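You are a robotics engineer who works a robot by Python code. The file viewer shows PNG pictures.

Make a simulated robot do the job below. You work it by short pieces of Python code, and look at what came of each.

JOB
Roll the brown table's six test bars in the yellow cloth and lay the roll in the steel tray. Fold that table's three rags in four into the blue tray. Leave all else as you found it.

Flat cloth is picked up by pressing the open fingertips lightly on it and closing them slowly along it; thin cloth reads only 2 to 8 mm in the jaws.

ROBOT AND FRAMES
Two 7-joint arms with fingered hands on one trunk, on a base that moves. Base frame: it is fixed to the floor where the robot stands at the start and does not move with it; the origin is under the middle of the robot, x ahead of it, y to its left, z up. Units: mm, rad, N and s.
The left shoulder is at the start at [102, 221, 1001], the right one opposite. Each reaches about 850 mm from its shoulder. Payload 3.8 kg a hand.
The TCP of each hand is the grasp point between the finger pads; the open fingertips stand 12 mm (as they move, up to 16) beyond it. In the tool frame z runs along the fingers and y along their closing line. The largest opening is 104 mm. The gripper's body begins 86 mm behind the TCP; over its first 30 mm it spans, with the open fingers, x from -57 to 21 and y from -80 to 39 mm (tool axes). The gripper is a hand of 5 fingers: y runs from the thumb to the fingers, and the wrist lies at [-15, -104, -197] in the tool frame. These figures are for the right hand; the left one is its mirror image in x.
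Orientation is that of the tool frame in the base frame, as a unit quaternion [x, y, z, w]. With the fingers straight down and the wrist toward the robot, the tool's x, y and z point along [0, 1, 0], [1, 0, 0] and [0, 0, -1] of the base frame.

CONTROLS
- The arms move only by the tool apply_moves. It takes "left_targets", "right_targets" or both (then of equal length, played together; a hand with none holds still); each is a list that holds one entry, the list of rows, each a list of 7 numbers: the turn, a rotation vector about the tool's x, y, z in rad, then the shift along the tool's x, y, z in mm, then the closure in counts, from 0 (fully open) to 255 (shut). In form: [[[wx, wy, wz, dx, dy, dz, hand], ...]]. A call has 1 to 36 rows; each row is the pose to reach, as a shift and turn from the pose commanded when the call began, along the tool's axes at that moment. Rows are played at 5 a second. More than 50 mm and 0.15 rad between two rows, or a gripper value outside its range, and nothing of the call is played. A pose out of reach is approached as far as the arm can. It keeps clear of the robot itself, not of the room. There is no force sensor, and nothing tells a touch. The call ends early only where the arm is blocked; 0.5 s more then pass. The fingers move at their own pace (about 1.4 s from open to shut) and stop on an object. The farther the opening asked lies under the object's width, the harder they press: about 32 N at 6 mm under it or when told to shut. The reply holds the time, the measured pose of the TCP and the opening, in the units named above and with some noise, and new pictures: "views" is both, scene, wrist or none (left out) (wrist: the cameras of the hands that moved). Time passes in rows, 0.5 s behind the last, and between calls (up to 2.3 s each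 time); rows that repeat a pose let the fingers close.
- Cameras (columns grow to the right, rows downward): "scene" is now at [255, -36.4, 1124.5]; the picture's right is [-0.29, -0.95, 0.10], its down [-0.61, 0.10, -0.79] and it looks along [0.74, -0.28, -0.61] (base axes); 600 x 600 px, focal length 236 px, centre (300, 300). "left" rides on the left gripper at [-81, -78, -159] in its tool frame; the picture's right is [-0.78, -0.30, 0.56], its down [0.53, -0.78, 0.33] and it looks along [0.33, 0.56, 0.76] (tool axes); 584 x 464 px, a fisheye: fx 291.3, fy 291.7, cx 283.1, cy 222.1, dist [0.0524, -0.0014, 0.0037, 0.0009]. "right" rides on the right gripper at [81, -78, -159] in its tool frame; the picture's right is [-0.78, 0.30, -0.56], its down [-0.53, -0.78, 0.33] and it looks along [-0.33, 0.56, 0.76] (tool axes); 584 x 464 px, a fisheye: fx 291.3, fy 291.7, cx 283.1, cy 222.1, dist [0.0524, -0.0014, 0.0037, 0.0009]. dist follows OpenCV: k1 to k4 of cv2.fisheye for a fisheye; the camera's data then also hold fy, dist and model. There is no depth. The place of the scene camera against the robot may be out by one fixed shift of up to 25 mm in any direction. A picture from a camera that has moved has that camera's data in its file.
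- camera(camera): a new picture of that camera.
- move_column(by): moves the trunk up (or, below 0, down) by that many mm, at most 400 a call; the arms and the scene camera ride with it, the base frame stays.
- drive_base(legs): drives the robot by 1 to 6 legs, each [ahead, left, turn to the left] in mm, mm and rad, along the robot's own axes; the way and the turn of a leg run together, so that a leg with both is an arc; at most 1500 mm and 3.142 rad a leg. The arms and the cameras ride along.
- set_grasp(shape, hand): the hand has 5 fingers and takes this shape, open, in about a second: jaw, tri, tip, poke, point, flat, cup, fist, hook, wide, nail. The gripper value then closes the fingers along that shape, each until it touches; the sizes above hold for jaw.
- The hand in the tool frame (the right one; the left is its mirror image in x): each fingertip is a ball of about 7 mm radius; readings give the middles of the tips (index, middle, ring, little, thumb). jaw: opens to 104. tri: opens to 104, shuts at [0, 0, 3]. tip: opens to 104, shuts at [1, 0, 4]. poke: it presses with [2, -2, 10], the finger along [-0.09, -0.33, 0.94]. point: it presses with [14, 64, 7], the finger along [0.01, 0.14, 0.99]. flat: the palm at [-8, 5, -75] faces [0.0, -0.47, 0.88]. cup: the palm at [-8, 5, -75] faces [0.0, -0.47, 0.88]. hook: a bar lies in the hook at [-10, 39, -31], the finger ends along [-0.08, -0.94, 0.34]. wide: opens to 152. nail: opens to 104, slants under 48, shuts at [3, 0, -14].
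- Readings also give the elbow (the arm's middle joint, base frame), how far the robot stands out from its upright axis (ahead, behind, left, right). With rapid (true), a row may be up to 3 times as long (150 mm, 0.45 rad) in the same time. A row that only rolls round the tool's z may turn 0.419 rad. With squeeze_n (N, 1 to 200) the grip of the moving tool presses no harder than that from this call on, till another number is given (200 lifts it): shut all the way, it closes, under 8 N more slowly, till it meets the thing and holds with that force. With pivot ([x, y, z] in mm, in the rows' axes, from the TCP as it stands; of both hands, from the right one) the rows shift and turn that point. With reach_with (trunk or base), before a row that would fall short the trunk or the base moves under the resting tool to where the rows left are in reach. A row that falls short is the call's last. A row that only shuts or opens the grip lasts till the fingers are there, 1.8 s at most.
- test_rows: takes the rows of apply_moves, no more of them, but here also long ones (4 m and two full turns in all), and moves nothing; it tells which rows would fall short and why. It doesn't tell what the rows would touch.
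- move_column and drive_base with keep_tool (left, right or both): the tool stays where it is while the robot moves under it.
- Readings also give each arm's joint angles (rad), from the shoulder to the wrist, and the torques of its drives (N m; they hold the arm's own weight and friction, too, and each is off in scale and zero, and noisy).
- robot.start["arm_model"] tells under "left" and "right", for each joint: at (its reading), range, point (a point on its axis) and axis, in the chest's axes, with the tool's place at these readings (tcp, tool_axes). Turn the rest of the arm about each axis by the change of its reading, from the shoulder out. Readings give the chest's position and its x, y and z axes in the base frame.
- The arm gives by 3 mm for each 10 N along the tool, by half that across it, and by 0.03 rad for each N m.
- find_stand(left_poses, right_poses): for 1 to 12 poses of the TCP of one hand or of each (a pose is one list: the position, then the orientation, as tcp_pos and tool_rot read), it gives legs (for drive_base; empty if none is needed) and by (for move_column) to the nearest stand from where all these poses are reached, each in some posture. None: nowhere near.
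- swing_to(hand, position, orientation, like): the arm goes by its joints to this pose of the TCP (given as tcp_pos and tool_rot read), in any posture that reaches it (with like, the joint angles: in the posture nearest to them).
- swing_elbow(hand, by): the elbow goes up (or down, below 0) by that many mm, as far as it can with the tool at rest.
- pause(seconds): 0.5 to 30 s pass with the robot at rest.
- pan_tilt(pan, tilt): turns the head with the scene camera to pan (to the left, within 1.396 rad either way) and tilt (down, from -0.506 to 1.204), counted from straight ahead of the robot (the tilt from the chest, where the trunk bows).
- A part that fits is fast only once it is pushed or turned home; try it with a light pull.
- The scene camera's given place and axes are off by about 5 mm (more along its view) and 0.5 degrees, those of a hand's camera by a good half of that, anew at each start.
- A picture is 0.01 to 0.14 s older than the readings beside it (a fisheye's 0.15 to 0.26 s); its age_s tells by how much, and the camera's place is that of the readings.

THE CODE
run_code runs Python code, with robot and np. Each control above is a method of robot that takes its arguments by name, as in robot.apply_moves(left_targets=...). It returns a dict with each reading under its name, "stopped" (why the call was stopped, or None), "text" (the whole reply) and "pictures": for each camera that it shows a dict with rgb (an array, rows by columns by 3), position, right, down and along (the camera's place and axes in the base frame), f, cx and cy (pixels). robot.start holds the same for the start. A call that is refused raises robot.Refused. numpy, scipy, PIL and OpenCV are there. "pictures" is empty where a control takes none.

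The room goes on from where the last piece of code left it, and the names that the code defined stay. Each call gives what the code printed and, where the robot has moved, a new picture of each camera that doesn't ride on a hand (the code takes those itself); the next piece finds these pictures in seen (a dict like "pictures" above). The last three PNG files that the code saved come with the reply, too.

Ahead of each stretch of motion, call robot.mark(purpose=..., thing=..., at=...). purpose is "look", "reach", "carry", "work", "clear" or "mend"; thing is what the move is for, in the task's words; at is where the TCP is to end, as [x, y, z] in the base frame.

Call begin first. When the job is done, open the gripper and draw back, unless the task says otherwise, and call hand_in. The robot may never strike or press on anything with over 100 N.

Request:
begin()

```text
The code runs in /workdir/runs/start0.
time: 0.0
left_tcp_pos: [541.5, 42.7, 1009.1]
left_tool_rot: [0.705, 0.71, 0.001, 0.0]
left_gripper_width: 103.7
left_shape: jaw
left_fingertips: [[-6.1, 58.9, 3.1], [10.8, 59.3, 4.4], [28.2, 60.1, 0.3], [43.7, 57.2, -18.7], [-0.2, -58.9, 1.7]]
left_joint angles: [1.864, 0.403, -0.909, 1.833, 0.997, -2.011, 1.089]
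left_joint torques: [13.38, -1.08, 5.91, -0.49, -0.73, 0.49, 0.01]
left_elbow: [379.9, 314.1, 1009.1]
right_tcp_pos: [397.8, -445.1, 948.8]
right_tool_rot: [0.706, 0.708, -0.002, -0.004]
right_gripper_width: 103.5
right_shape: jaw
right_fingertips: [[5.7, 58.0, 2.1], [-10.8, 59.7, 3.7], [-29.3, 59.7, -0.2], [-42.9, 57.1, -19.2], [0.3, -58.2, 2.0]]
right_joint angles: [0.154, 1.082, 1.023, 2.18, 1.382, -1.873, 0.188]
right_joint torques: [4.55, 11.24, 5.51, 0.87, -0.15, 0.74, 0.17]
right_elbow: [97.0, -491.1, 885.9]
trunk travel left (down, up): [-100.0, 356.0]
robot x, y, heading: [-2.6, 1.5, -0.002]
stands out: [620.0, 320.0, 380.0, 560.0]
chest position: [64.2, -0.0, 1014.1]
chest axes: [[0.9459, 0.0, -0.3246], [0.0, 1.0, 0.0001], [0.3246, -0.0001, 0.9459]]
head pan, tilt: [-0.307, 0.344]
at 0 s; pictures: scene
```

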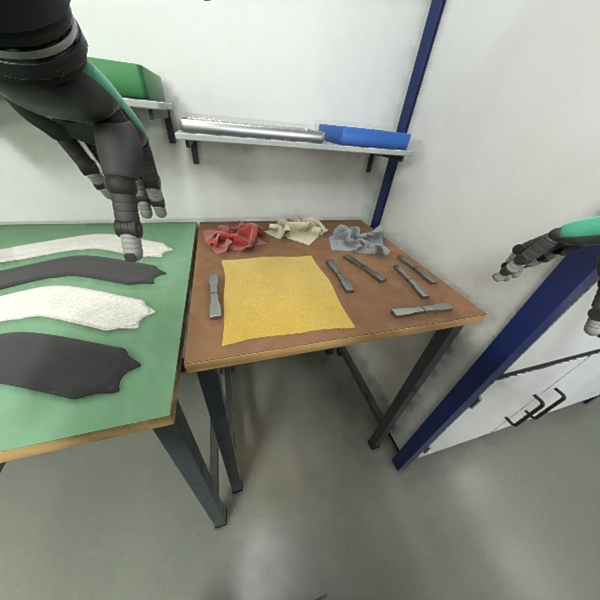

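```python
import numpy as np, json
from PIL import Image
s=robot.start
print({k:(v if k not in('pictures','text') else '...') for k,v in s.items()})
print({k:{a:b for a,b in v.items() if a!='rgb'} for k,v in s['pictures'].items()})
r=robot.camera(camera='scene')
p=r['pictures']['scene']
print({a:b for a,b in p.items() if a!='rgb'})
Image.fromarray(p['rgb']).crop((150,80,510,400)).resize((1440,1280),Image.LANCZOS).save('a.png')
for c in ('left','right'):
    r=robot.camera(camera=c)
    p=r['pictures'][c]
    print({a:b for a,b in p.items() if a!='rgb'})
    Image.fromarray(p['rgb']).resize((1168,928),Image.LANCZOS).save(c+'.png')
```

```text
{'stopped': None, 'text': '...', 'time': 0.0, 'left_tcp_pos': [541.5, 42.7, 1009.1], 'left_tool_rot': [0.705, 0.71, 0.001, 0.0], 'left_gripper_width': 103.7, 'left_shape': 'jaw', 'left_fingertips': [[-6.1, 58.9, 3.1], [10.8, 59.3, 4.4], [28.2, 60.1, 0.3], [43.7, 57.2, -18.7], [-0.2, -58.9, 1.7]], 'left_joint angles': [1.864, 0.403, -0.909, 1.833, 0.997, -2.011, 1.089], 'left_joint torques': [13.38, -1.08, 5.91, -0.49, -0.73, 0.49, 0.01], 'left_elbow': [379.9, 314.1, 1009.1], 'right_tcp_pos': [397.8, -445.1, 948.8], 'right_tool_rot': [0.706, 0.708, -0.002, -0.004], 'right_gripper_width': 103.5, 'right_shape': 'jaw', 'right_fingertips': [[5.7, 58.0, 2.1], [-10.8, 59.7, 3.7], [-29.3, 59.7, -0.2], [-42.9, 57.1, -19.2], [0.3, -58.2, 2.0]], 'right_joint angles': [0.154, 1.082, 1.023, 2.18, 1.382, -1.873, 0.188], 'right_joint torques': [4.55, 11.24, 5.51, 0.87, -0.15, 0.74, 0.17], 'right_elbow': [97.0, -491.1, 885.9], 'trunk travel left (down, up)': [-100.0, 356.0], 'robot x, y, heading': [-2.6, 1.5, -0.002], 'stands out': [620.0, 320.0, 380.0, 560.0], 'chest position': [64.2, -0.0, 1014.1], 'chest axes': [[0.9459, 0.0, -0.3246], [0.0, 1.0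, 0.0001], [0.3246, -0.0001, 0.9459]], 'head pan, tilt': [-0.307, 0.344], 'pictures': '...', 'arm_model': {'left': {'at': [1.86384, 0.40265, -0.90879, 1.8319, 0.99693, -2.01149, 1.08856], 'range': [[-1.15192, 2.96706], [-0.40143, 2.56563], [-2.56563, 2.56563], [0.03491, 2.51327], [-2.86234, 2.86234], [-2.00713, 2.00713], [-3.00197, 3.00197]], 'point': [[39.6, 152.2, 0.2], [39.6, 221.2, 0.2], [116.8, 255.5, 23.5], [300.3, 314.2, 97.9], [314.5, 235.6, 172.2], [289.3, 56.7, 302.9], [334.9, 57.1, 272.2]], 'axis': [[0.0, -1.0, 0.0001], [-0.2891, 0.0001, 0.9573], [-0.8808, -0.3918, -0.266], [0.4586, -0.5656, -0.6854], [0.1132, 0.8022, -0.5863], [-0.4912, -0.4677, -0.7348], [-0.8295, -0.0064, 0.5585]], 'slides': [False, False, False, False, False, False, False], 'tcp': [452.5, 43.0, 150.6], 'tool_axes': [[-0.0079, 1.0, -0.0002], [0.9452, 0.0075, 0.3263], [0.3263, 0.0024, -0.9452]]}, 'right': {'at': [0.15429, 1.08245, 1.02311, 2.18027, 1.38178, -1.87361, 0.18797], 'range': [[-1.15192, 2.96706], [-0.40143, 2.56563], [-2.56563, 2.56563], [0.03491, 2.51327], [-2.86234, 2.86234], [-2.00713, 2.00713], [-3.00197, 3.00197]], 'point': [[39.6, -152.0, 0.2], [39.6, -221.0, 0.2], [45.9, -298.4, -40.4], [72.5, -490.8, -110.7], [110.9, -500.4, -9.1], [174.5, -460.8, 200.9], [219.9, -460.5, 169.7]], 'axis': [[0.0, -1.0, 0.0001], [-0.9881, 0.0, -0.154], [0.0722, -0.8832, -0.4635], [-0.9144, -0.2442, 0.3229], [0.2853, 0.1772, 0.9419], [0.1104, -0.9823, 0.1514], [0.8237, 0.0052, -0.567]], 'slides': [False, False, False, False, False, False, False], 'tcp': [336.0, -444.7, 46.9], 'tool_axes': [[-0.0045, 1.0, 0.0026], [0.9485, 0.0034, 0.3167], [0.3166, 0.0039, -0.9485]]}}}
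{'scene': {'position': array([ 255. ,  -36.4, 1124.5]), 'right': array([-0.2859, -0.9532,  0.098 ]), 'down': array([-0.6093,  0.1019, -0.7863]), 'along': array([ 0.7396, -0.2846, -0.61  ]), 'f': 235.8, 'cx': 300.0, 'cy': 300.0, 'age_s': 0.03}, 'right': {'position': array([ 320.5, -364.7, 1109.4]), 'right': array([ 0.3034, -0.7773,  0.5513]), 'down': array([-0.7778, -0.5362, -0.3281]), 'along': array([ 0.5506, -0.3292, -0.7671]), 'f': 291.3, 'cx': 283.1, 'cy': 222.1, 'fy': 291.7, 'dist': array([ 0.0524, -0.0014,  0.0037,  0.0009]), 'model': 'fisheye', 'age_s': 0.181}, 'left': {'position': array([ 463.8,  -39.2, 1167.1]), 'right': array([-0.2892, -0.7771, -0.559 ]), 'down': array([-0.7802,  0.5297, -0.3327]), 'along': array([ 0.5547,  0.3399, -0.7595]), 'f': 291.3, 'cx': 283.1, 'cy': 222.1, 'fy': 291.7, 'dist': array([ 0.0524, -0.0014,  0.0037,  0.0009]), 'model': 'fisheye', 'age_s': 0.216}}
{'position': array([ 255. ,  -36.4, 1124.5]), 'right': array([-0.2859, -0.9532,  0.098 ]), 'down': array([-0.6093,  0.1019, -0.7863]), 'along': array([ 0.7396, -0.2846, -0.61  ]), 'f': 235.8, 'cx': 300.0, 'cy': 300.0, 'age_s': 0.03}
{'position': array([ 463.8,  -39.2, 1167.1]), 'right': array([-0.2892, -0.7771, -0.559 ]), 'down': array([-0.7802,  0.5297, -0.3327]), 'along': array([ 0.5547,  0.3399, -0.7595]), 'f': 291.3, 'cx': 283.1, 'cy': 222.1, 'fy': 291.7, 'dist': array([ 0.0524, -0.0014,  0.0037,  0.0009]), 'model': 'fisheye', 'age_s': 0.216}
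{'position': array([ 320.5, -364.7, 1109.4]), 'right': array([ 0.3034, -0.7773,  0.5513]), 'down': array([-0.7778, -0.5362, -0.3281]), 'along': array([ 0.5506, -0.3292, -0.7671]), 'f': 291.3, 'cx': 283.1, 'cy': 222.1, 'fy': 291.7, 'dist': array([ 0.0524, -0.0014,  0.0037,  0.0009]), 'model': 'fisheye', 'age_s': 0.181}
at 0 s; pictures: a.png, left.png, right.png
```

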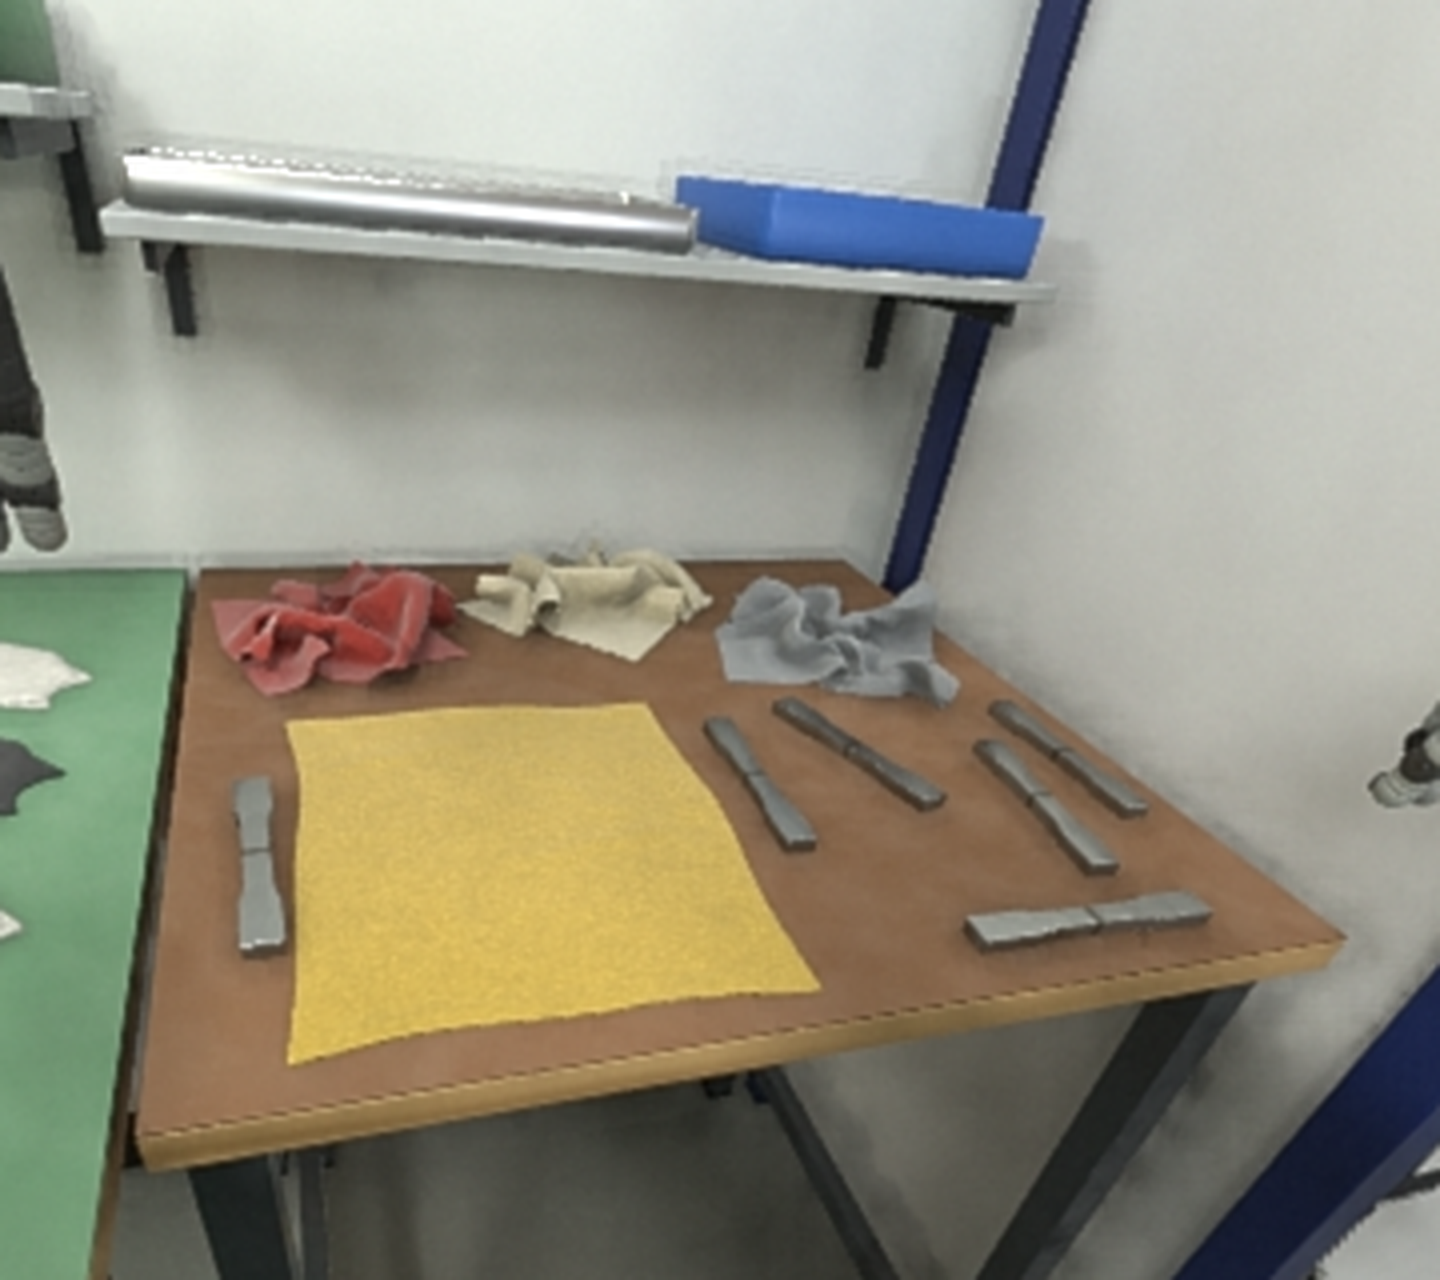

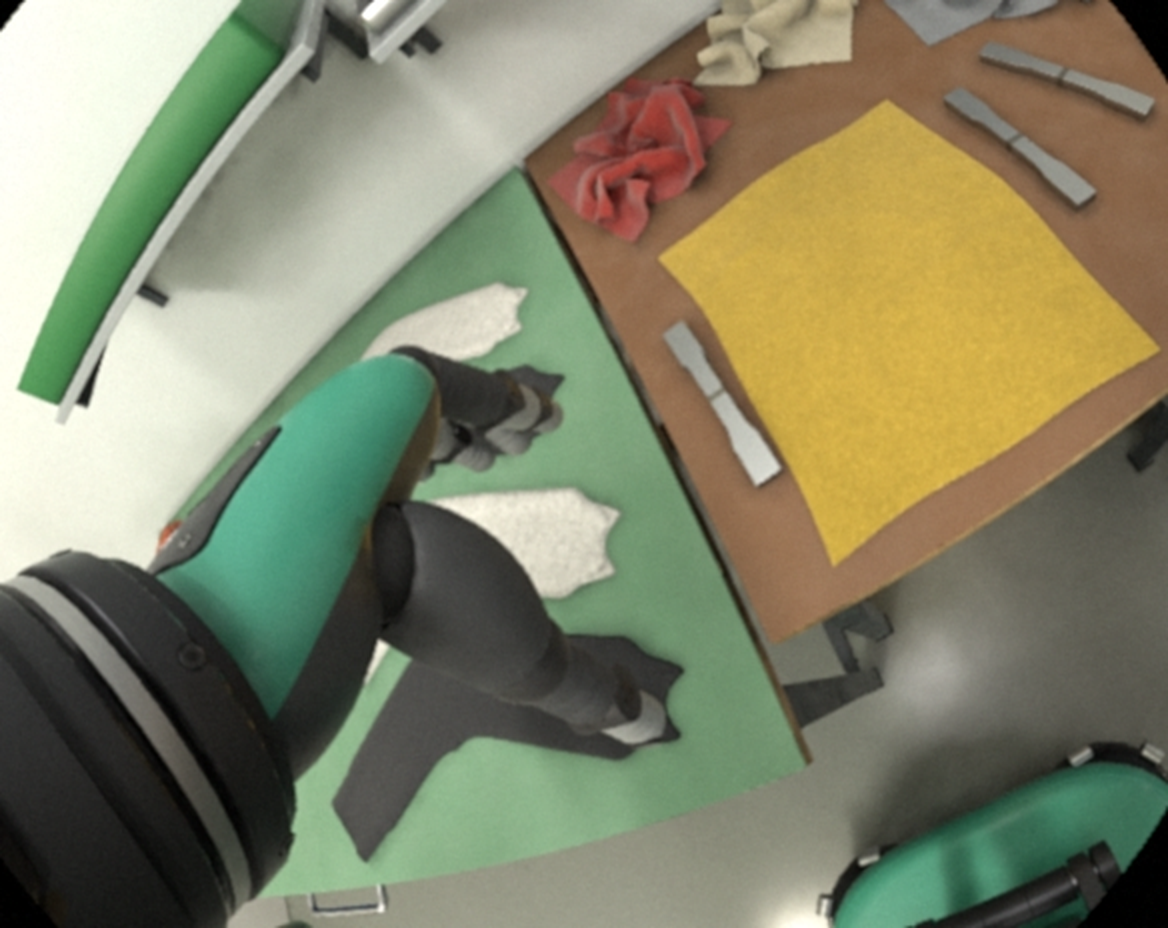

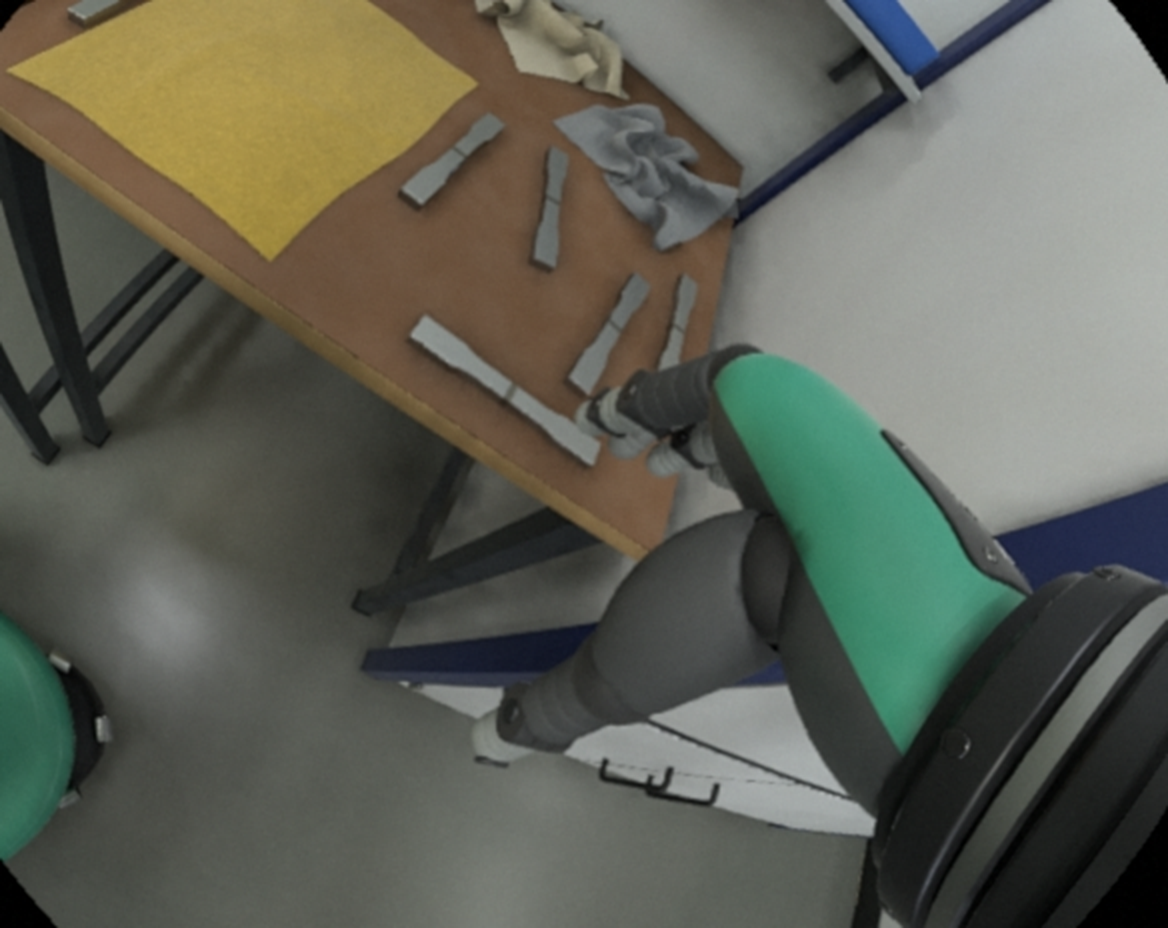

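```python
import cv2
from scipy.spatial.transform import Rotation as Rot
np.set_printoptions(precision=1,suppress=True,linewidth=160)
def ray(p,u,v):
    if p.get('model')=='fisheye':
        K=np.array([[p['f'],0,p['cx']],[0,p['fy'],p['cy']],[0,0,1.]])
        xd=(u-p['cx'])/p['f']; yd=(v-p['cy'])/p['fy']; td=np.hypot(xd,yd); k=p['dist']; t=td
        for _ in range(20):
            t=td/(1+k[0]*t**2+k[1]*t**4+k[2]*t**6+k[3]*t**8)
        s=np.sin(t)/max(td,1e-9); d=np.array([xd*s,yd*s,np.cos(t)])
    else:
        d=np.array([(u-p['cx'])/p['f'],(v-p['cy'])/p['f'],1.])
    d=d[0]*np.array(p['right'])+d[1]*np.array(p['down'])+d[2]*np.array(p['along'])
    return np.array(p['position'],float),d/np.linalg.norm(d)
def proj(p,X):
    X=np.asarray(X,float)-np.array(p['position'])
    x=X@np.array(p['right']);y=X@np.array(p['down']);z=X@np.array(p['along'])
    if p.get('model')=='fisheye':
        r=np.hypot(x,y); t=np.arctan2(r,z); k=p['dist']
        td=t*(1+k[0]*t**2+k[1]*t**4+k[2]*t**6+k[3]*t**8)
        s=td/np.maximum(r,1e-9)
        return np.stack([p['cx']+p['f']*x*s,p['cy']+p['fy']*y*s],-1)
    zz=np.where(z>1,z,np.nan)
    return np.stack([p['cx']+p['f']*x/zz,p['cy']+p['f']*y/zz],-1)
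def onz(p,u,v,z):
    o,d=ray(p,u,v); return o+d*(z-o[2])/d[2]
def tri(obs):
    A=np.zeros((3,3));b=np.zeros(3);L=[]
    for p,u,v in obs:
        o,d=ray(p,u,v);M=np.eye(3)-np.outer(d,d);A+=M;b+=M@o;L.append((o,M))
    X=np.linalg.solve(A,b)
    return X,[round(float(np.linalg.norm(M@(X-o))),1) for o,M in L]
P0=robot.start['pictures']
S,L,R=P0['scene'],P0['left'],P0['right']
def sc(x,y): return (S,x/4+150-0.5,y/4+80-0.5)
def lc(x,y): return (L,x/2-0.5,y/2-0.5)
def rc(x,y): return (R,x/2-0.5,y/2-0.5)
pts={'NL':[sc(289,1065),lc(835,565),rc(8,71)],'NR':[sc(820,989),lc(1160,348),rc(271,261)],'FR':[sc(646,703),lc(887,100),rc(478,84)],'FL':[sc(287,721),lc(659,259)],
'tabNL':[sc(136,1133),lc(773,641)],'tabFL':[sc(202,570),lc(525,162)],'tabNR':[sc(1345,936),rc(660,552)],'tabFR':[sc(843,560),rc(743,167)],
'bluegrayrag':[sc(724,681),lc(929,45),rc(555,123)],'cream':[sc(637,661),lc(851,59),rc(517,70)],
'shelfR':[sc(1055,288),rc(920,93)],'shelfL':[sc(102,212),lc(369,55)]}
for k,o in pts.items():
    print(k,*tri(o), [tri([o[i],o[j]])[0] for i in range(len(o)) for j in range(i)] if len(o)>2 else '')
```

```text
NL [540.4 -15.4 801.6] [4.1, 2.0, 5.9] [array([541.4, -15.8, 806.6]), array([537.7, -16.5, 803.5]), array([540.3, -13.7, 796.5])]
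NR [ 538.5 -268.   800. ] [5.4, 3.4, 7.1] [array([ 540.6, -267. ,  803.9]), array([ 533.3, -268.1,  804.7]), array([ 539.1, -267.7,  793.4])]
FR [ 840.9 -275.6  801.1] [6.6, 3.8, 6.4] [array([ 838.4, -273.7,  806.9]), array([ 830.4, -276.2,  806.5]), array([ 846.9, -274.7,  793.4])]
FL [828.2 -23.9 814.3] [2.6, 2.6] 
tabNL [518.1  40.3 806.6] [1.4, 1.4] 
tabFL [1103.2   36.9  813.2] [4.9, 4.9] 
tabNR [ 507.1 -586.9  814.3] [4.3, 4.3] 
tabFR [1118.4 -594.1  805.5] [6.2, 6.2] 
bluegrayrag [ 878.3 -357.6  796.3] [5.9, 1.8, 5.8] [array([ 868.9, -350.7,  806.3]), array([ 872.8, -357.2,  799.3]), array([ 882.3, -358.4,  790.1])]
cream [ 911.  -291.2  802.1] [6.1, 4.4, 7.0] [array([ 917. , -293.8,  802.5]), array([ 897.1, -291.1,  807.7]), array([ 918. , -290.2,  795.2])]
shelfR [ 938.4 -595.7 1072.5] [5.1, 5.1] 
shelfL [ 906.7   38.5 1074.6] [2.1, 2.1]
at 0 s; pictures: none, as the robot has not moved
```

```python
from PIL import ImageDraw
def ortho(p,z,xr,yr,s=1.0,grid=50,name=None):
    # image: up = +x, left = +y
    xs=np.arange(xr[1],xr[0],-1/s); ys=np.arange(yr[1],yr[0],-1/s)
    X,Y=np.meshgrid(xs,ys,indexing='ij')
    uv=proj(p,np.stack([X,Y,np.full_like(X,z)],-1)).astype(np.float32)
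    uv=np.nan_to_num(uv,nan=-10)
    im=cv2.remap(p['rgb'],uv[...,0],uv[...,1],cv2.INTER_CUBIC)
    I=Image.fromarray(im)
    if grid:
        d=ImageDraw.Draw(I,'RGBA')
        for x in np.arange(np.ceil(xr[0]/grid)*grid,xr[1],grid):
            r=(xr[1]-x)*s; d.line([(0,r),(I.width,r)],fill=(0,255,255,70)); d.text((2,r),str(int(x)),fill=(255,255,255,255))
        for y in np.arange(np.ceil(yr[0]/grid)*grid,yr[1],grid):
            c=(yr[1]-y)*s; d.line([(c,0),(c,I.height)],fill=(0,255,255,70)); d.text((c+2,2),str(int(y)),fill=(255,255,255,255))
    if name: I.save(name)
    return I
ortho(S,802,(350,1150),(-700,200),1.3,name='a.png')
ortho(S,0,(-300,1300),(-1100,600),0.6,100,name='b.png')
ortho(R,0,(-700,1300),(-1100,600),0.6,100,name='c.png')
```

```text
at 0 s; pictures: a.png, b.png, c.png
```

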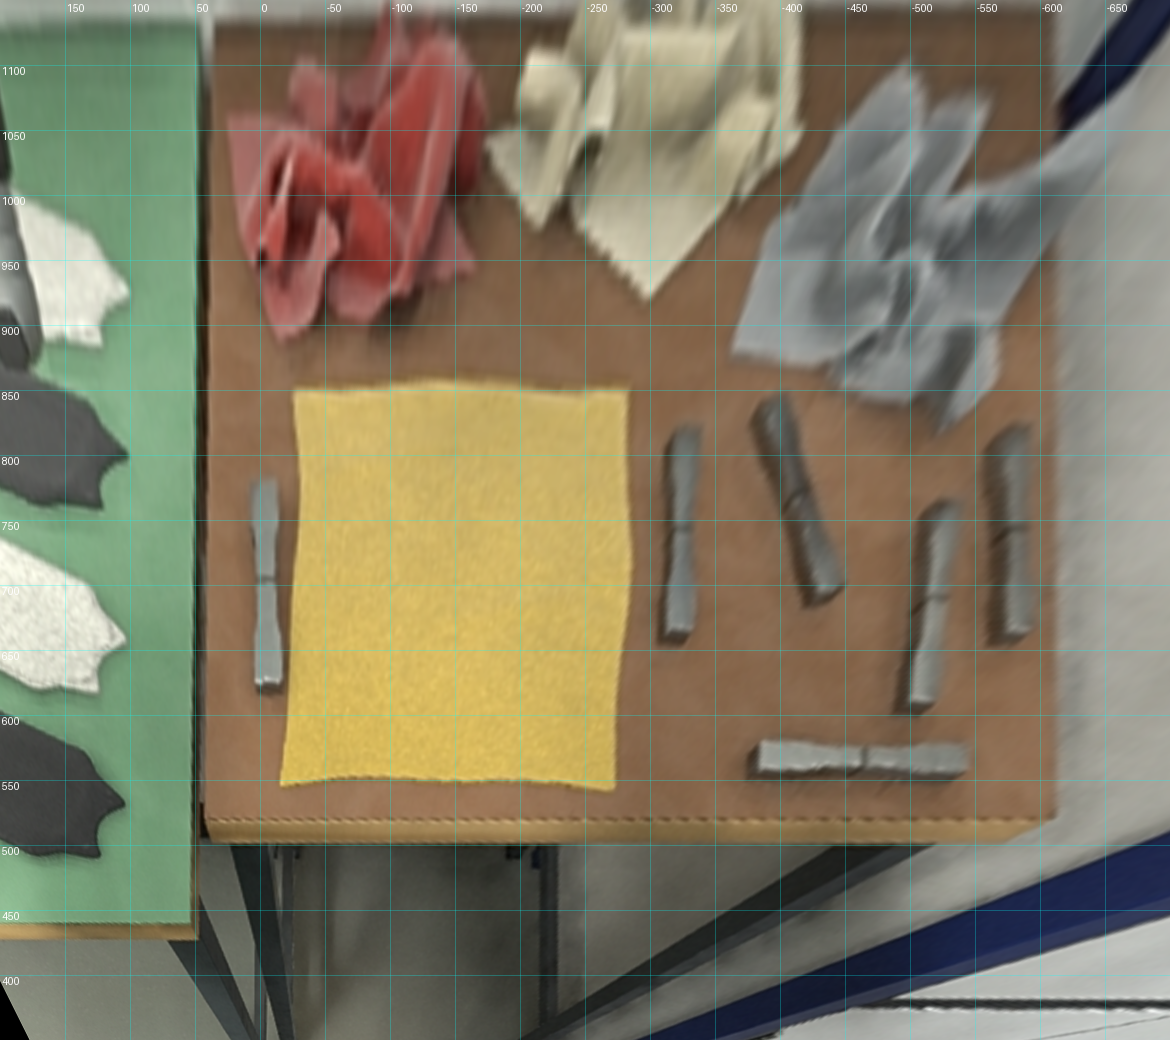

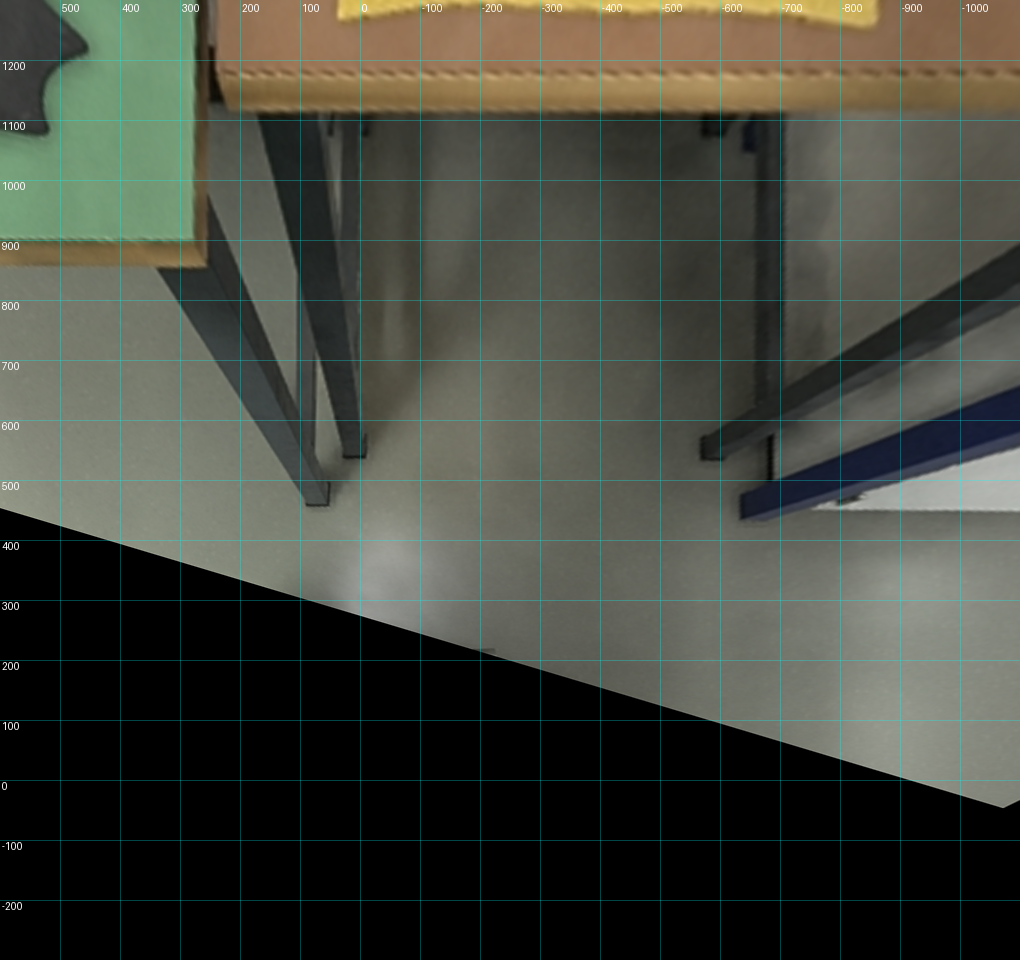

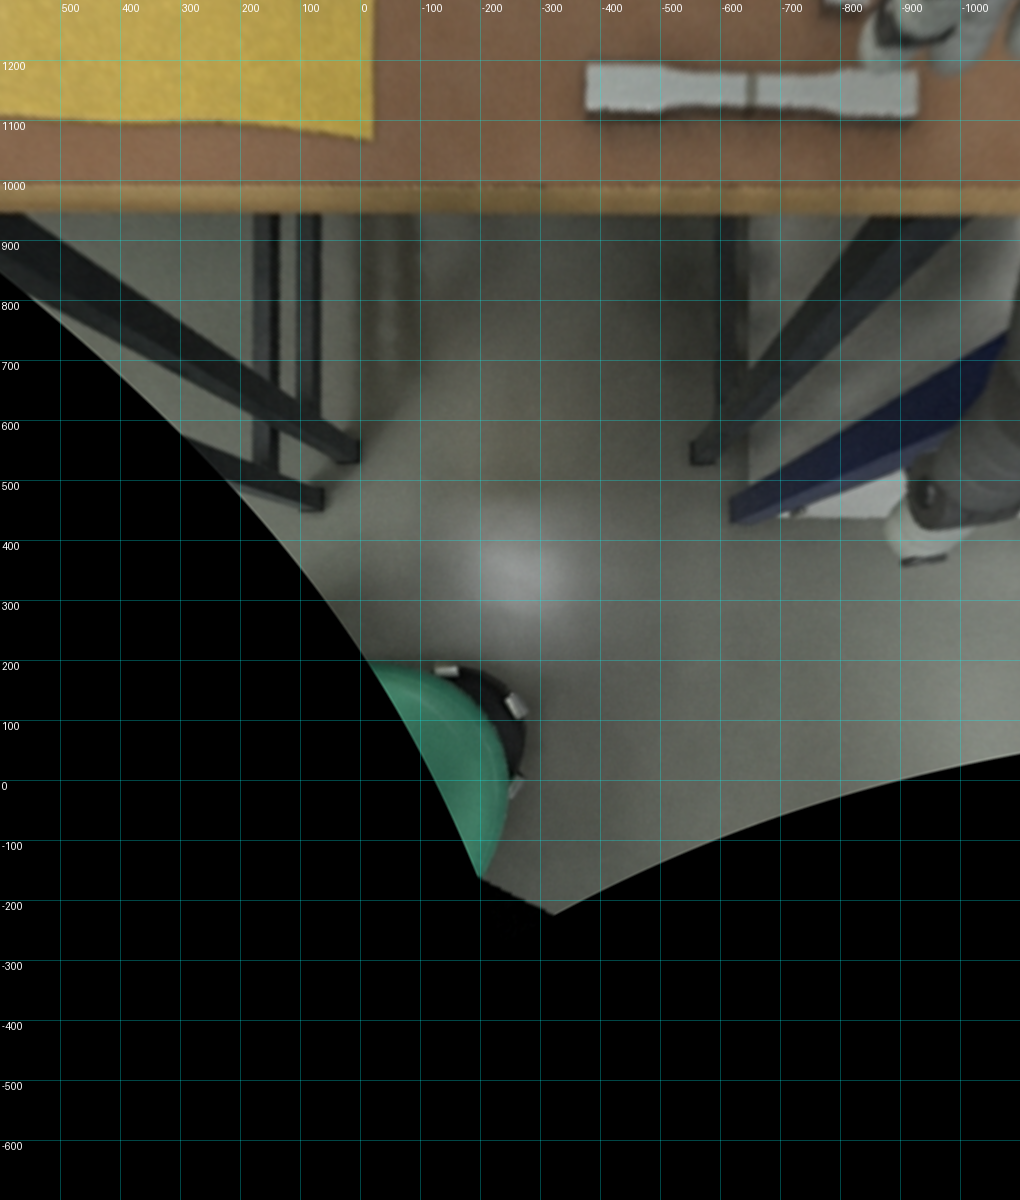

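```python
AM=robot.start['arm_model']
def fk(side,q,chest=None):
    m=AM[side]; Rm=np.eye(3); t=np.zeros(3); pts=[];axs=[]
    for i in range(7):
        p=np.array(m['point'][i]);a=np.array(m['axis'][i]);a=a/np.linalg.norm(a)
        pts.append(Rm@p+t);axs.append(Rm@a)
        Ri=Rot.from_rotvec(a*(q[i]-m['at'][i])).as_matrix()
        t=Rm@(p-Ri@p)+t; Rm=Rm@Ri
    tcp=Rm@np.array(m['tcp'])+t; T=Rm@np.array(m['tool_axes']).T
    pts=np.array(pts);axs=np.array(axs)
    if chest is not None:
        cp,cR=chest
        return cR@tcp+cp,cR@T,pts@cR.T+cp,axs@cR.T
    return tcp,T,pts,axs
def chest_of(r): return np.array(r['chest position']),np.array(r['chest axes']).T
ch=chest_of(robot.start)
for sd in('left','right'):
    o=fk(sd,robot.start[sd+'_joint angles'],ch); print(o[0]);print(np.round(o[1],3).tolist());print(o[2]);print(np.round(o[3],2).tolist())
    o=fk(sd,np.zeros(7)); print('zero',o[0]);print(np.round(o[1],3).tolist());print(o[2]);print(np.round(o[3],2).tolist())
# average several frames for detail
def snap(c,n=1):
    ps=[robot.camera(camera=c) for _ in range(n)]
    p=dict(ps[-1]['pictures'][c]); p['rgb']=np.mean([q['pictures'][c]['rgb'] for q in ps],0).astype(np.uint8)
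    return p
R1=snap('right',4);L1=snap('left',4)
Image.fromarray(R1['rgb']).crop((180,40,380,250)).resize((1200,1260),Image.BICUBIC).save('a.png')
Image.fromarray(L1['rgb']).crop((260,0,584,270)).resize((1296,1080),Image.BICUBIC).save('b.png')
print(robot.camera(camera='scene')['text'])
```

```text
[ 541.    42.9 1009.7]
[[-0.007, 1.0, 0.003], [1.0, 0.007, 0.002], [0.002, 0.003, -1.0]]
[[ 101.7  152.2 1001.5]
 [ 101.7  221.2 1001.5]
 [ 182.3  255.5  998.5]
 [ 380.   314.3 1009.3]
 [ 417.5  235.6 1075. ]
 [ 435.9   56.6 1206.7]
 [ 469.1   57.  1162.9]]
[[0.0, -1.0, -0.0], [0.04, 0.0, 1.0], [-0.92, -0.39, 0.03], [0.21, -0.57, -0.8], [-0.08, 0.8, -0.59], [-0.7, -0.47, -0.54], [-0.6, -0.01, 0.8]]
zero [   4.4  206.  -840.2]
[[-0.0, 0.799, -0.602], [1.0, -0.0, -0.0], [-0.0, -0.602, -0.799]]
[[  39.6  152.2    0.2]
 [  39.6  221.2    0.2]
 [  39.6  221.1  -87.4]
 [  69.2  221.1 -291.8]
 [  39.6  221.1 -396.8]
 [  39.6  221.  -619.8]
 [  39.6  221.1 -674.8]]
[[0.0, -1.0, 0.0], [1.0, 0.0, 0.0], [-0.0, 0.0, 1.0], [-0.0, -1.0, 0.0], [-0.0, 0.0, 1.0], [-0.0, -1.0, 0.0], [-0.0, 0.0, 1.0]]
[ 397.3 -444.7  949.2]
[[-0.003, 1.0, -0.008], [1.0, 0.003, 0.005], [0.005, -0.008, -1.0]]
[[ 101.7 -152.  1001.4]
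 [ 101.7 -221.  1001.4]
 [  94.5 -298.4  960.9]
 [  96.8 -490.7  885.7]
 [ 166.1 -500.4  969.3]
 [ 294.5 -461.  1147.3]
 [ 327.4 -460.6 1103. ]]
[[0.0, -1.0, -0.0], [-0.98, 0.0, 0.18], [-0.08, -0.88, -0.46], [-0.76, -0.24, 0.6], [0.58, 0.18, 0.8], [0.15, -0.98, 0.11], [0.6, 0.01, -0.8]]
zero [   4.7 -206.  -840.2]
[[0.0, 0.799, -0.601], [1.0, -0.0, 0.0], [-0.0, -0.601, -0.799]]
[[  39.6 -152.     0.2]
 [  39.6 -221.     0.2]
 [  39.6 -221.   -87.4]
 [  69.3 -221.  -291.8]
 [  39.8 -221.1 -396.8]
 [  39.8 -221.  -619.8]
 [  39.9 -221.  -674.9]]
[[0.0, -1.0, 0.0], [-1.0, 0.0, -0.0], [0.0, -0.0, -1.0], [-0.0, -1.0, 0.0], [0.0, -0.0, -1.0], [-0.0, -1.0, 0.0], [0.0, -0.0, -1.0]]
taken
at 0 s; pictures: a.png, b.png
```

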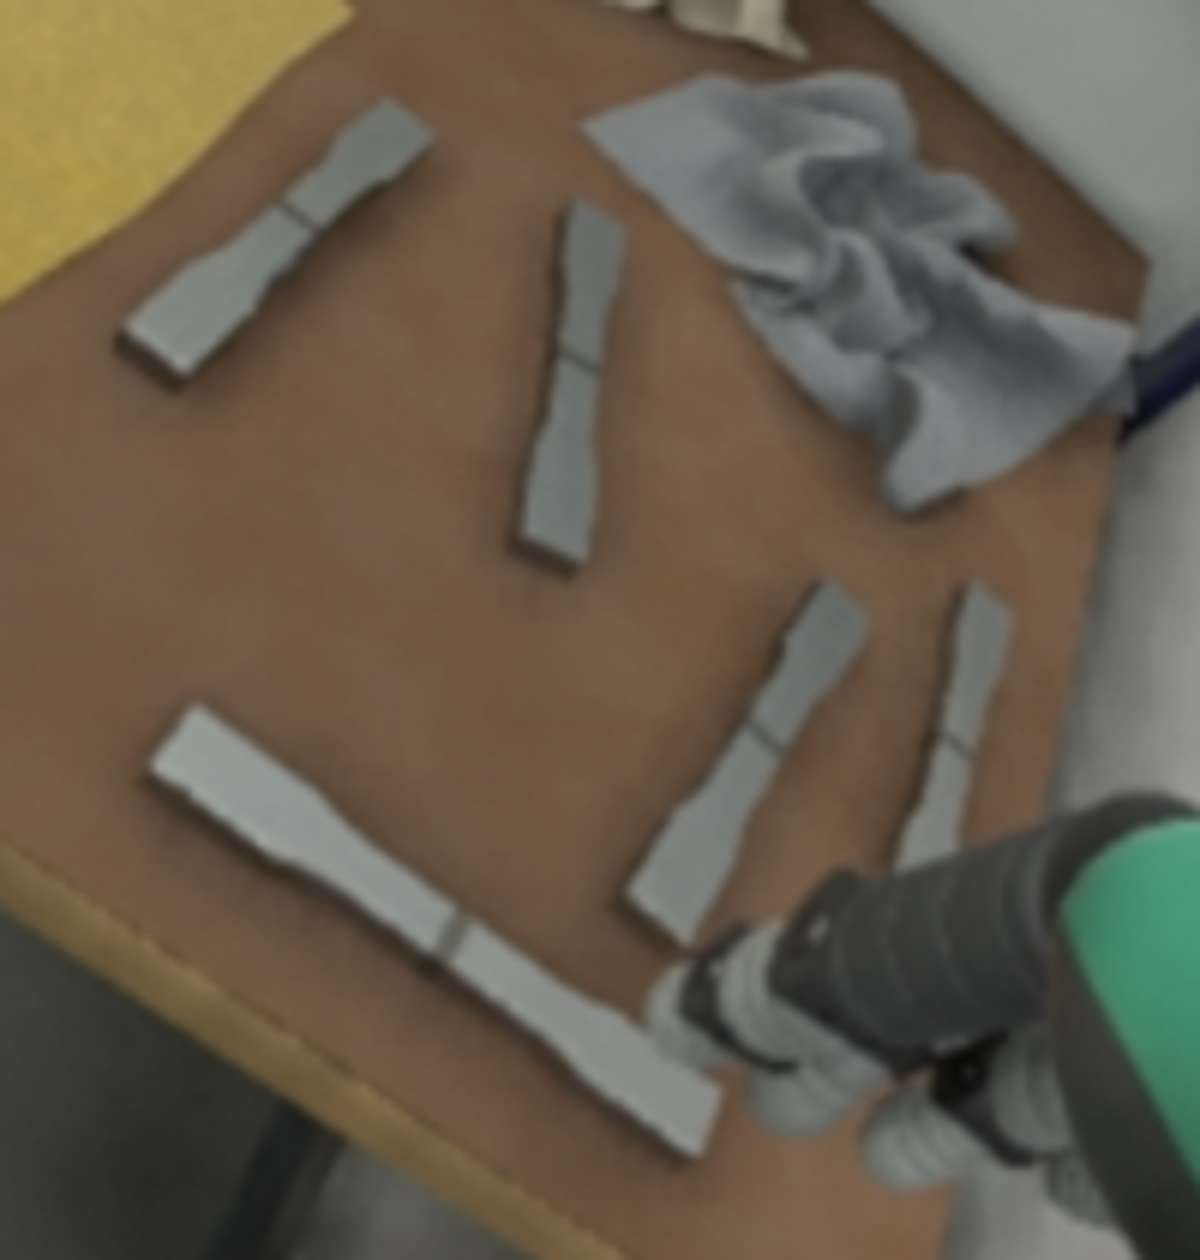

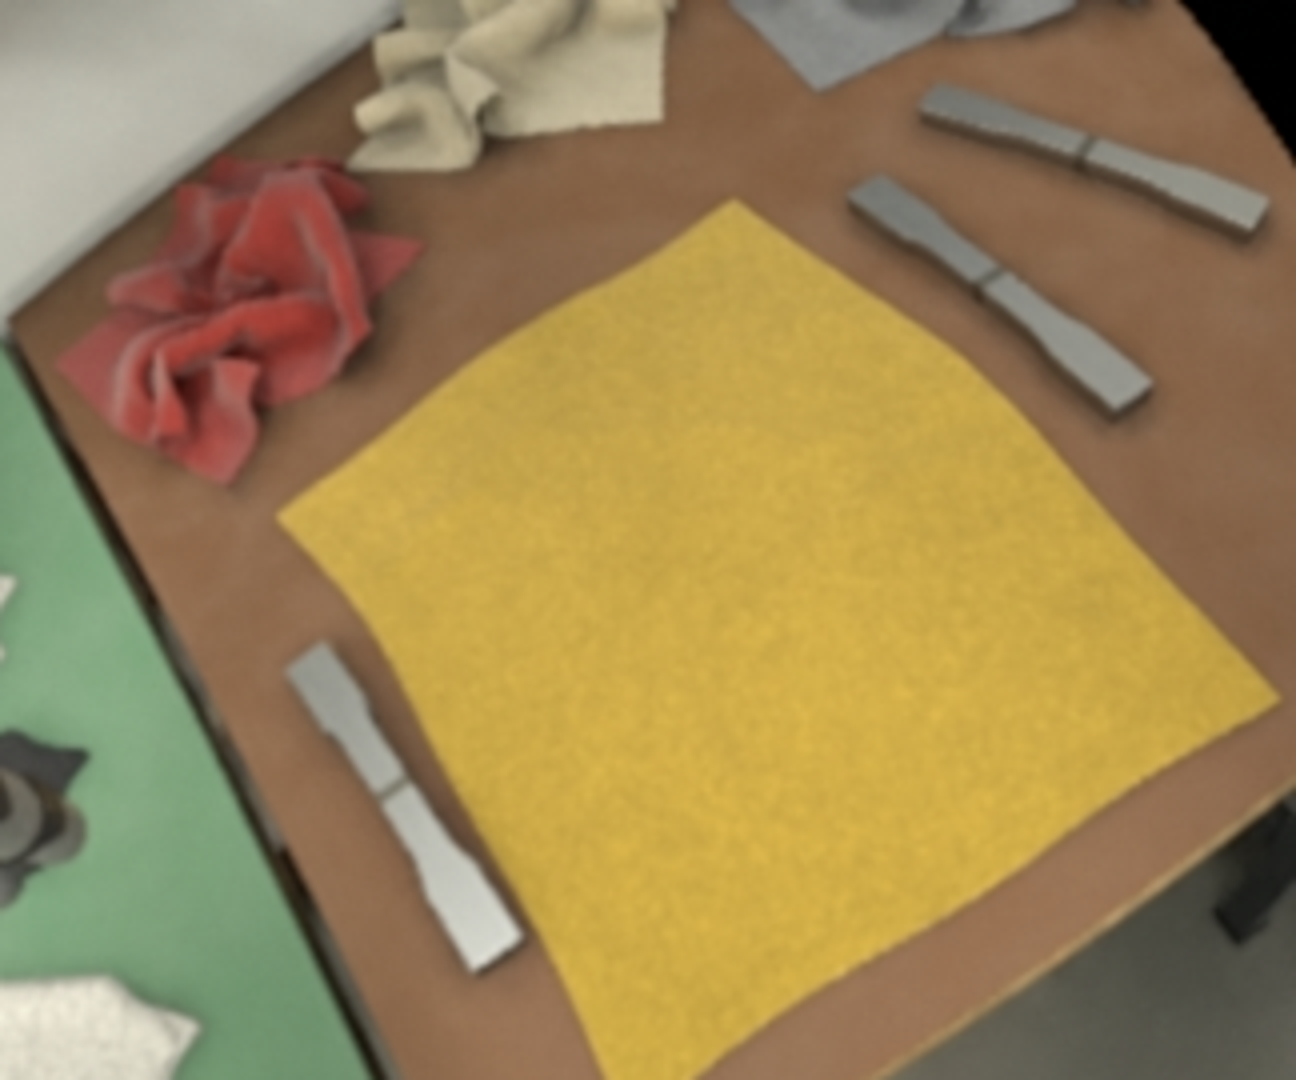

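```python
from scipy.spatial.transform import Slerp
from scipy.interpolate import PchipInterpolator
print(robot.camera(camera='scene').keys())
ST={'last':robot.start}
CMD={}
def sync(r,sides=('left','right')):
    for sd in sides:
        CMD[sd]=[np.array(r[sd+'_tcp_pos'],float),Rot.from_quat(r[sd+'_tool_rot']),CMD.get(sd,[0,0,0])[2]]
sync(robot.start)
R0=Rot.from_matrix(np.array([[0,1,0],[1,0,0],[0,0,-1.]]).T)
def ori(yaw=0,pitch=0,roll=0):
    # yaw: tool y turned to the left (deg); pitch>0: fingers point towards tool +y ; roll about tool y
    return Rot.from_euler('z',yaw,degrees=True)*R0*Rot.from_euler('x',-pitch,degrees=True)*Rot.from_euler('y',roll,degrees=True)
def G(w): return float(np.clip(255*(1-w/104.),0,255))
def show(r,sides=('left','right')):
    print('t',r.get('time'),'stopped',r['stopped'],'base',r.get('robot x, y, heading'),'chest',r.get('chest position'),'out',r.get('stands out'))
    for sd in sides:
        if sd+'_tcp_pos' not in r: continue
        p=np.array(r[sd+'_tcp_pos']);e=(CMD[sd][1].inv()*Rot.from_quat(r[sd+'_tool_rot'])).as_rotvec()
        print(' ',sd,p,'err',p-CMD[sd][0],np.round(e,3).tolist(),'w',r[sd+'_gripper_width'],'elbow',r[sd+'_elbow'],'q',r[sd+'_joint angles'])
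robot.mark(purpose='reach',thing='test bars',at=[398,-445,1149])
r=robot.move_column(by=200); ST['last']=r; sync(r); print(r['text'])
```

```text
dict_keys(['stopped', 'text', 'taken', 'pictures'])
time: 3.0
left_tcp_pos: [542.3, 42.7, 1207.3]
left_tool_rot: [0.705, 0.71, 0.001, -0.003]
left_gripper_width: 103.7
left_shape: jaw
left_fingertips: [[-6.1, 58.9, 3.1], [10.8, 59.3, 4.4], [28.2, 60.1, 0.3], [43.7, 57.2, -18.7], [-0.2, -58.9, 1.7]]
left_joint angles: [1.44, 0.25, -0.773, 1.597, 0.693, -1.953, 0.826]
left_joint torques: [15.26, -0.89, 5.57, 1.79, -0.57, 0.55, 0.06]
left_elbow: [315.9, 273.0, 1190.1]
right_tcp_pos: [398.6, -445.5, 1147.6]
right_tool_rot: [0.705, 0.709, -0.003, -0.006]
right_gripper_width: 103.5
right_shape: jaw
right_fingertips: [[5.7, 58.0, 2.1], [-10.8, 59.7, 3.7], [-29.3, 59.7, -0.2], [-42.9, 57.1, -19.2], [0.3, -58.2, 2.0]]
right_joint angles: [0.229, 1.063, 0.576, 2.03, 1.189, -1.803, 0.154]
right_joint torques: [7.69, 11.7, 6.15, 1.87, 0.0, 0.63, 0.18]
right_elbow: [74.0, -484.0, 1104.0]
trunk travel left (down, up): [-300.0, 156.0]
robot x, y, heading: [-2.6, 1.5, -0.002]
stands out: [620.0, 320.0, 350.0, 550.0]
chest position: [-10.0, -0.2, 1228.4]
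chest axes: [[0.9978, 0.0001, -0.0668], [0.0, 1.0, 0.0003], [0.0668, -0.0003, 0.9978]]
head pan, tilt: [-0.307, 0.344]
at 3 s; pictures: scene
```

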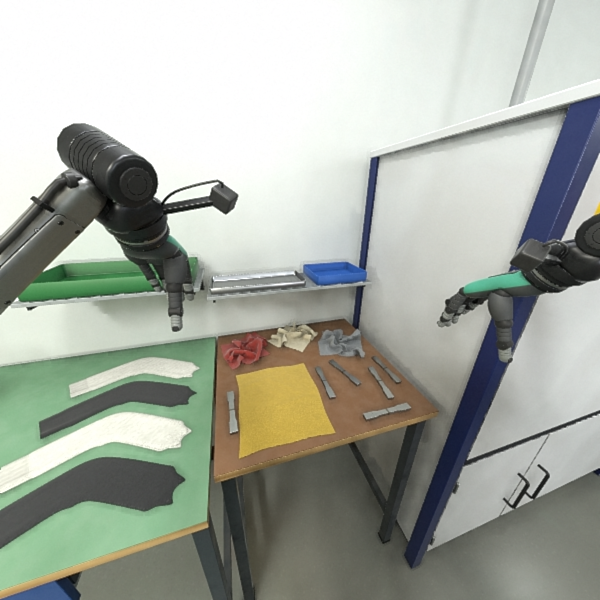

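```python
S2=snap('scene',4);L2=snap('left',4);R2=snap('right',4)
def crop(p,box,k,name):
    Image.fromarray(p['rgb']).crop(box).resize(((box[2]-box[0])*k,(box[3]-box[1])*k),Image.BICUBIC).save(name)
crop(S2,(190,240,450,490),5,'a.png');crop(L2,(0,0,584,464),2,'b.png');crop(R2,(0,0,584,464),2,'c.png')
for p in(S2,L2,R2):print(p['position'],np.round(p['along'],3).tolist())
```

```text
[ 145.3  -36.7 1384.9] [0.873, -0.284, -0.396]
[ 465.4  -39.9 1365.8] [0.551, 0.341, -0.761]
[ 321.4 -365.5 1308.6] [0.548, -0.328, -0.769]
at 3 s; pictures: a.png, b.png, c.png
```

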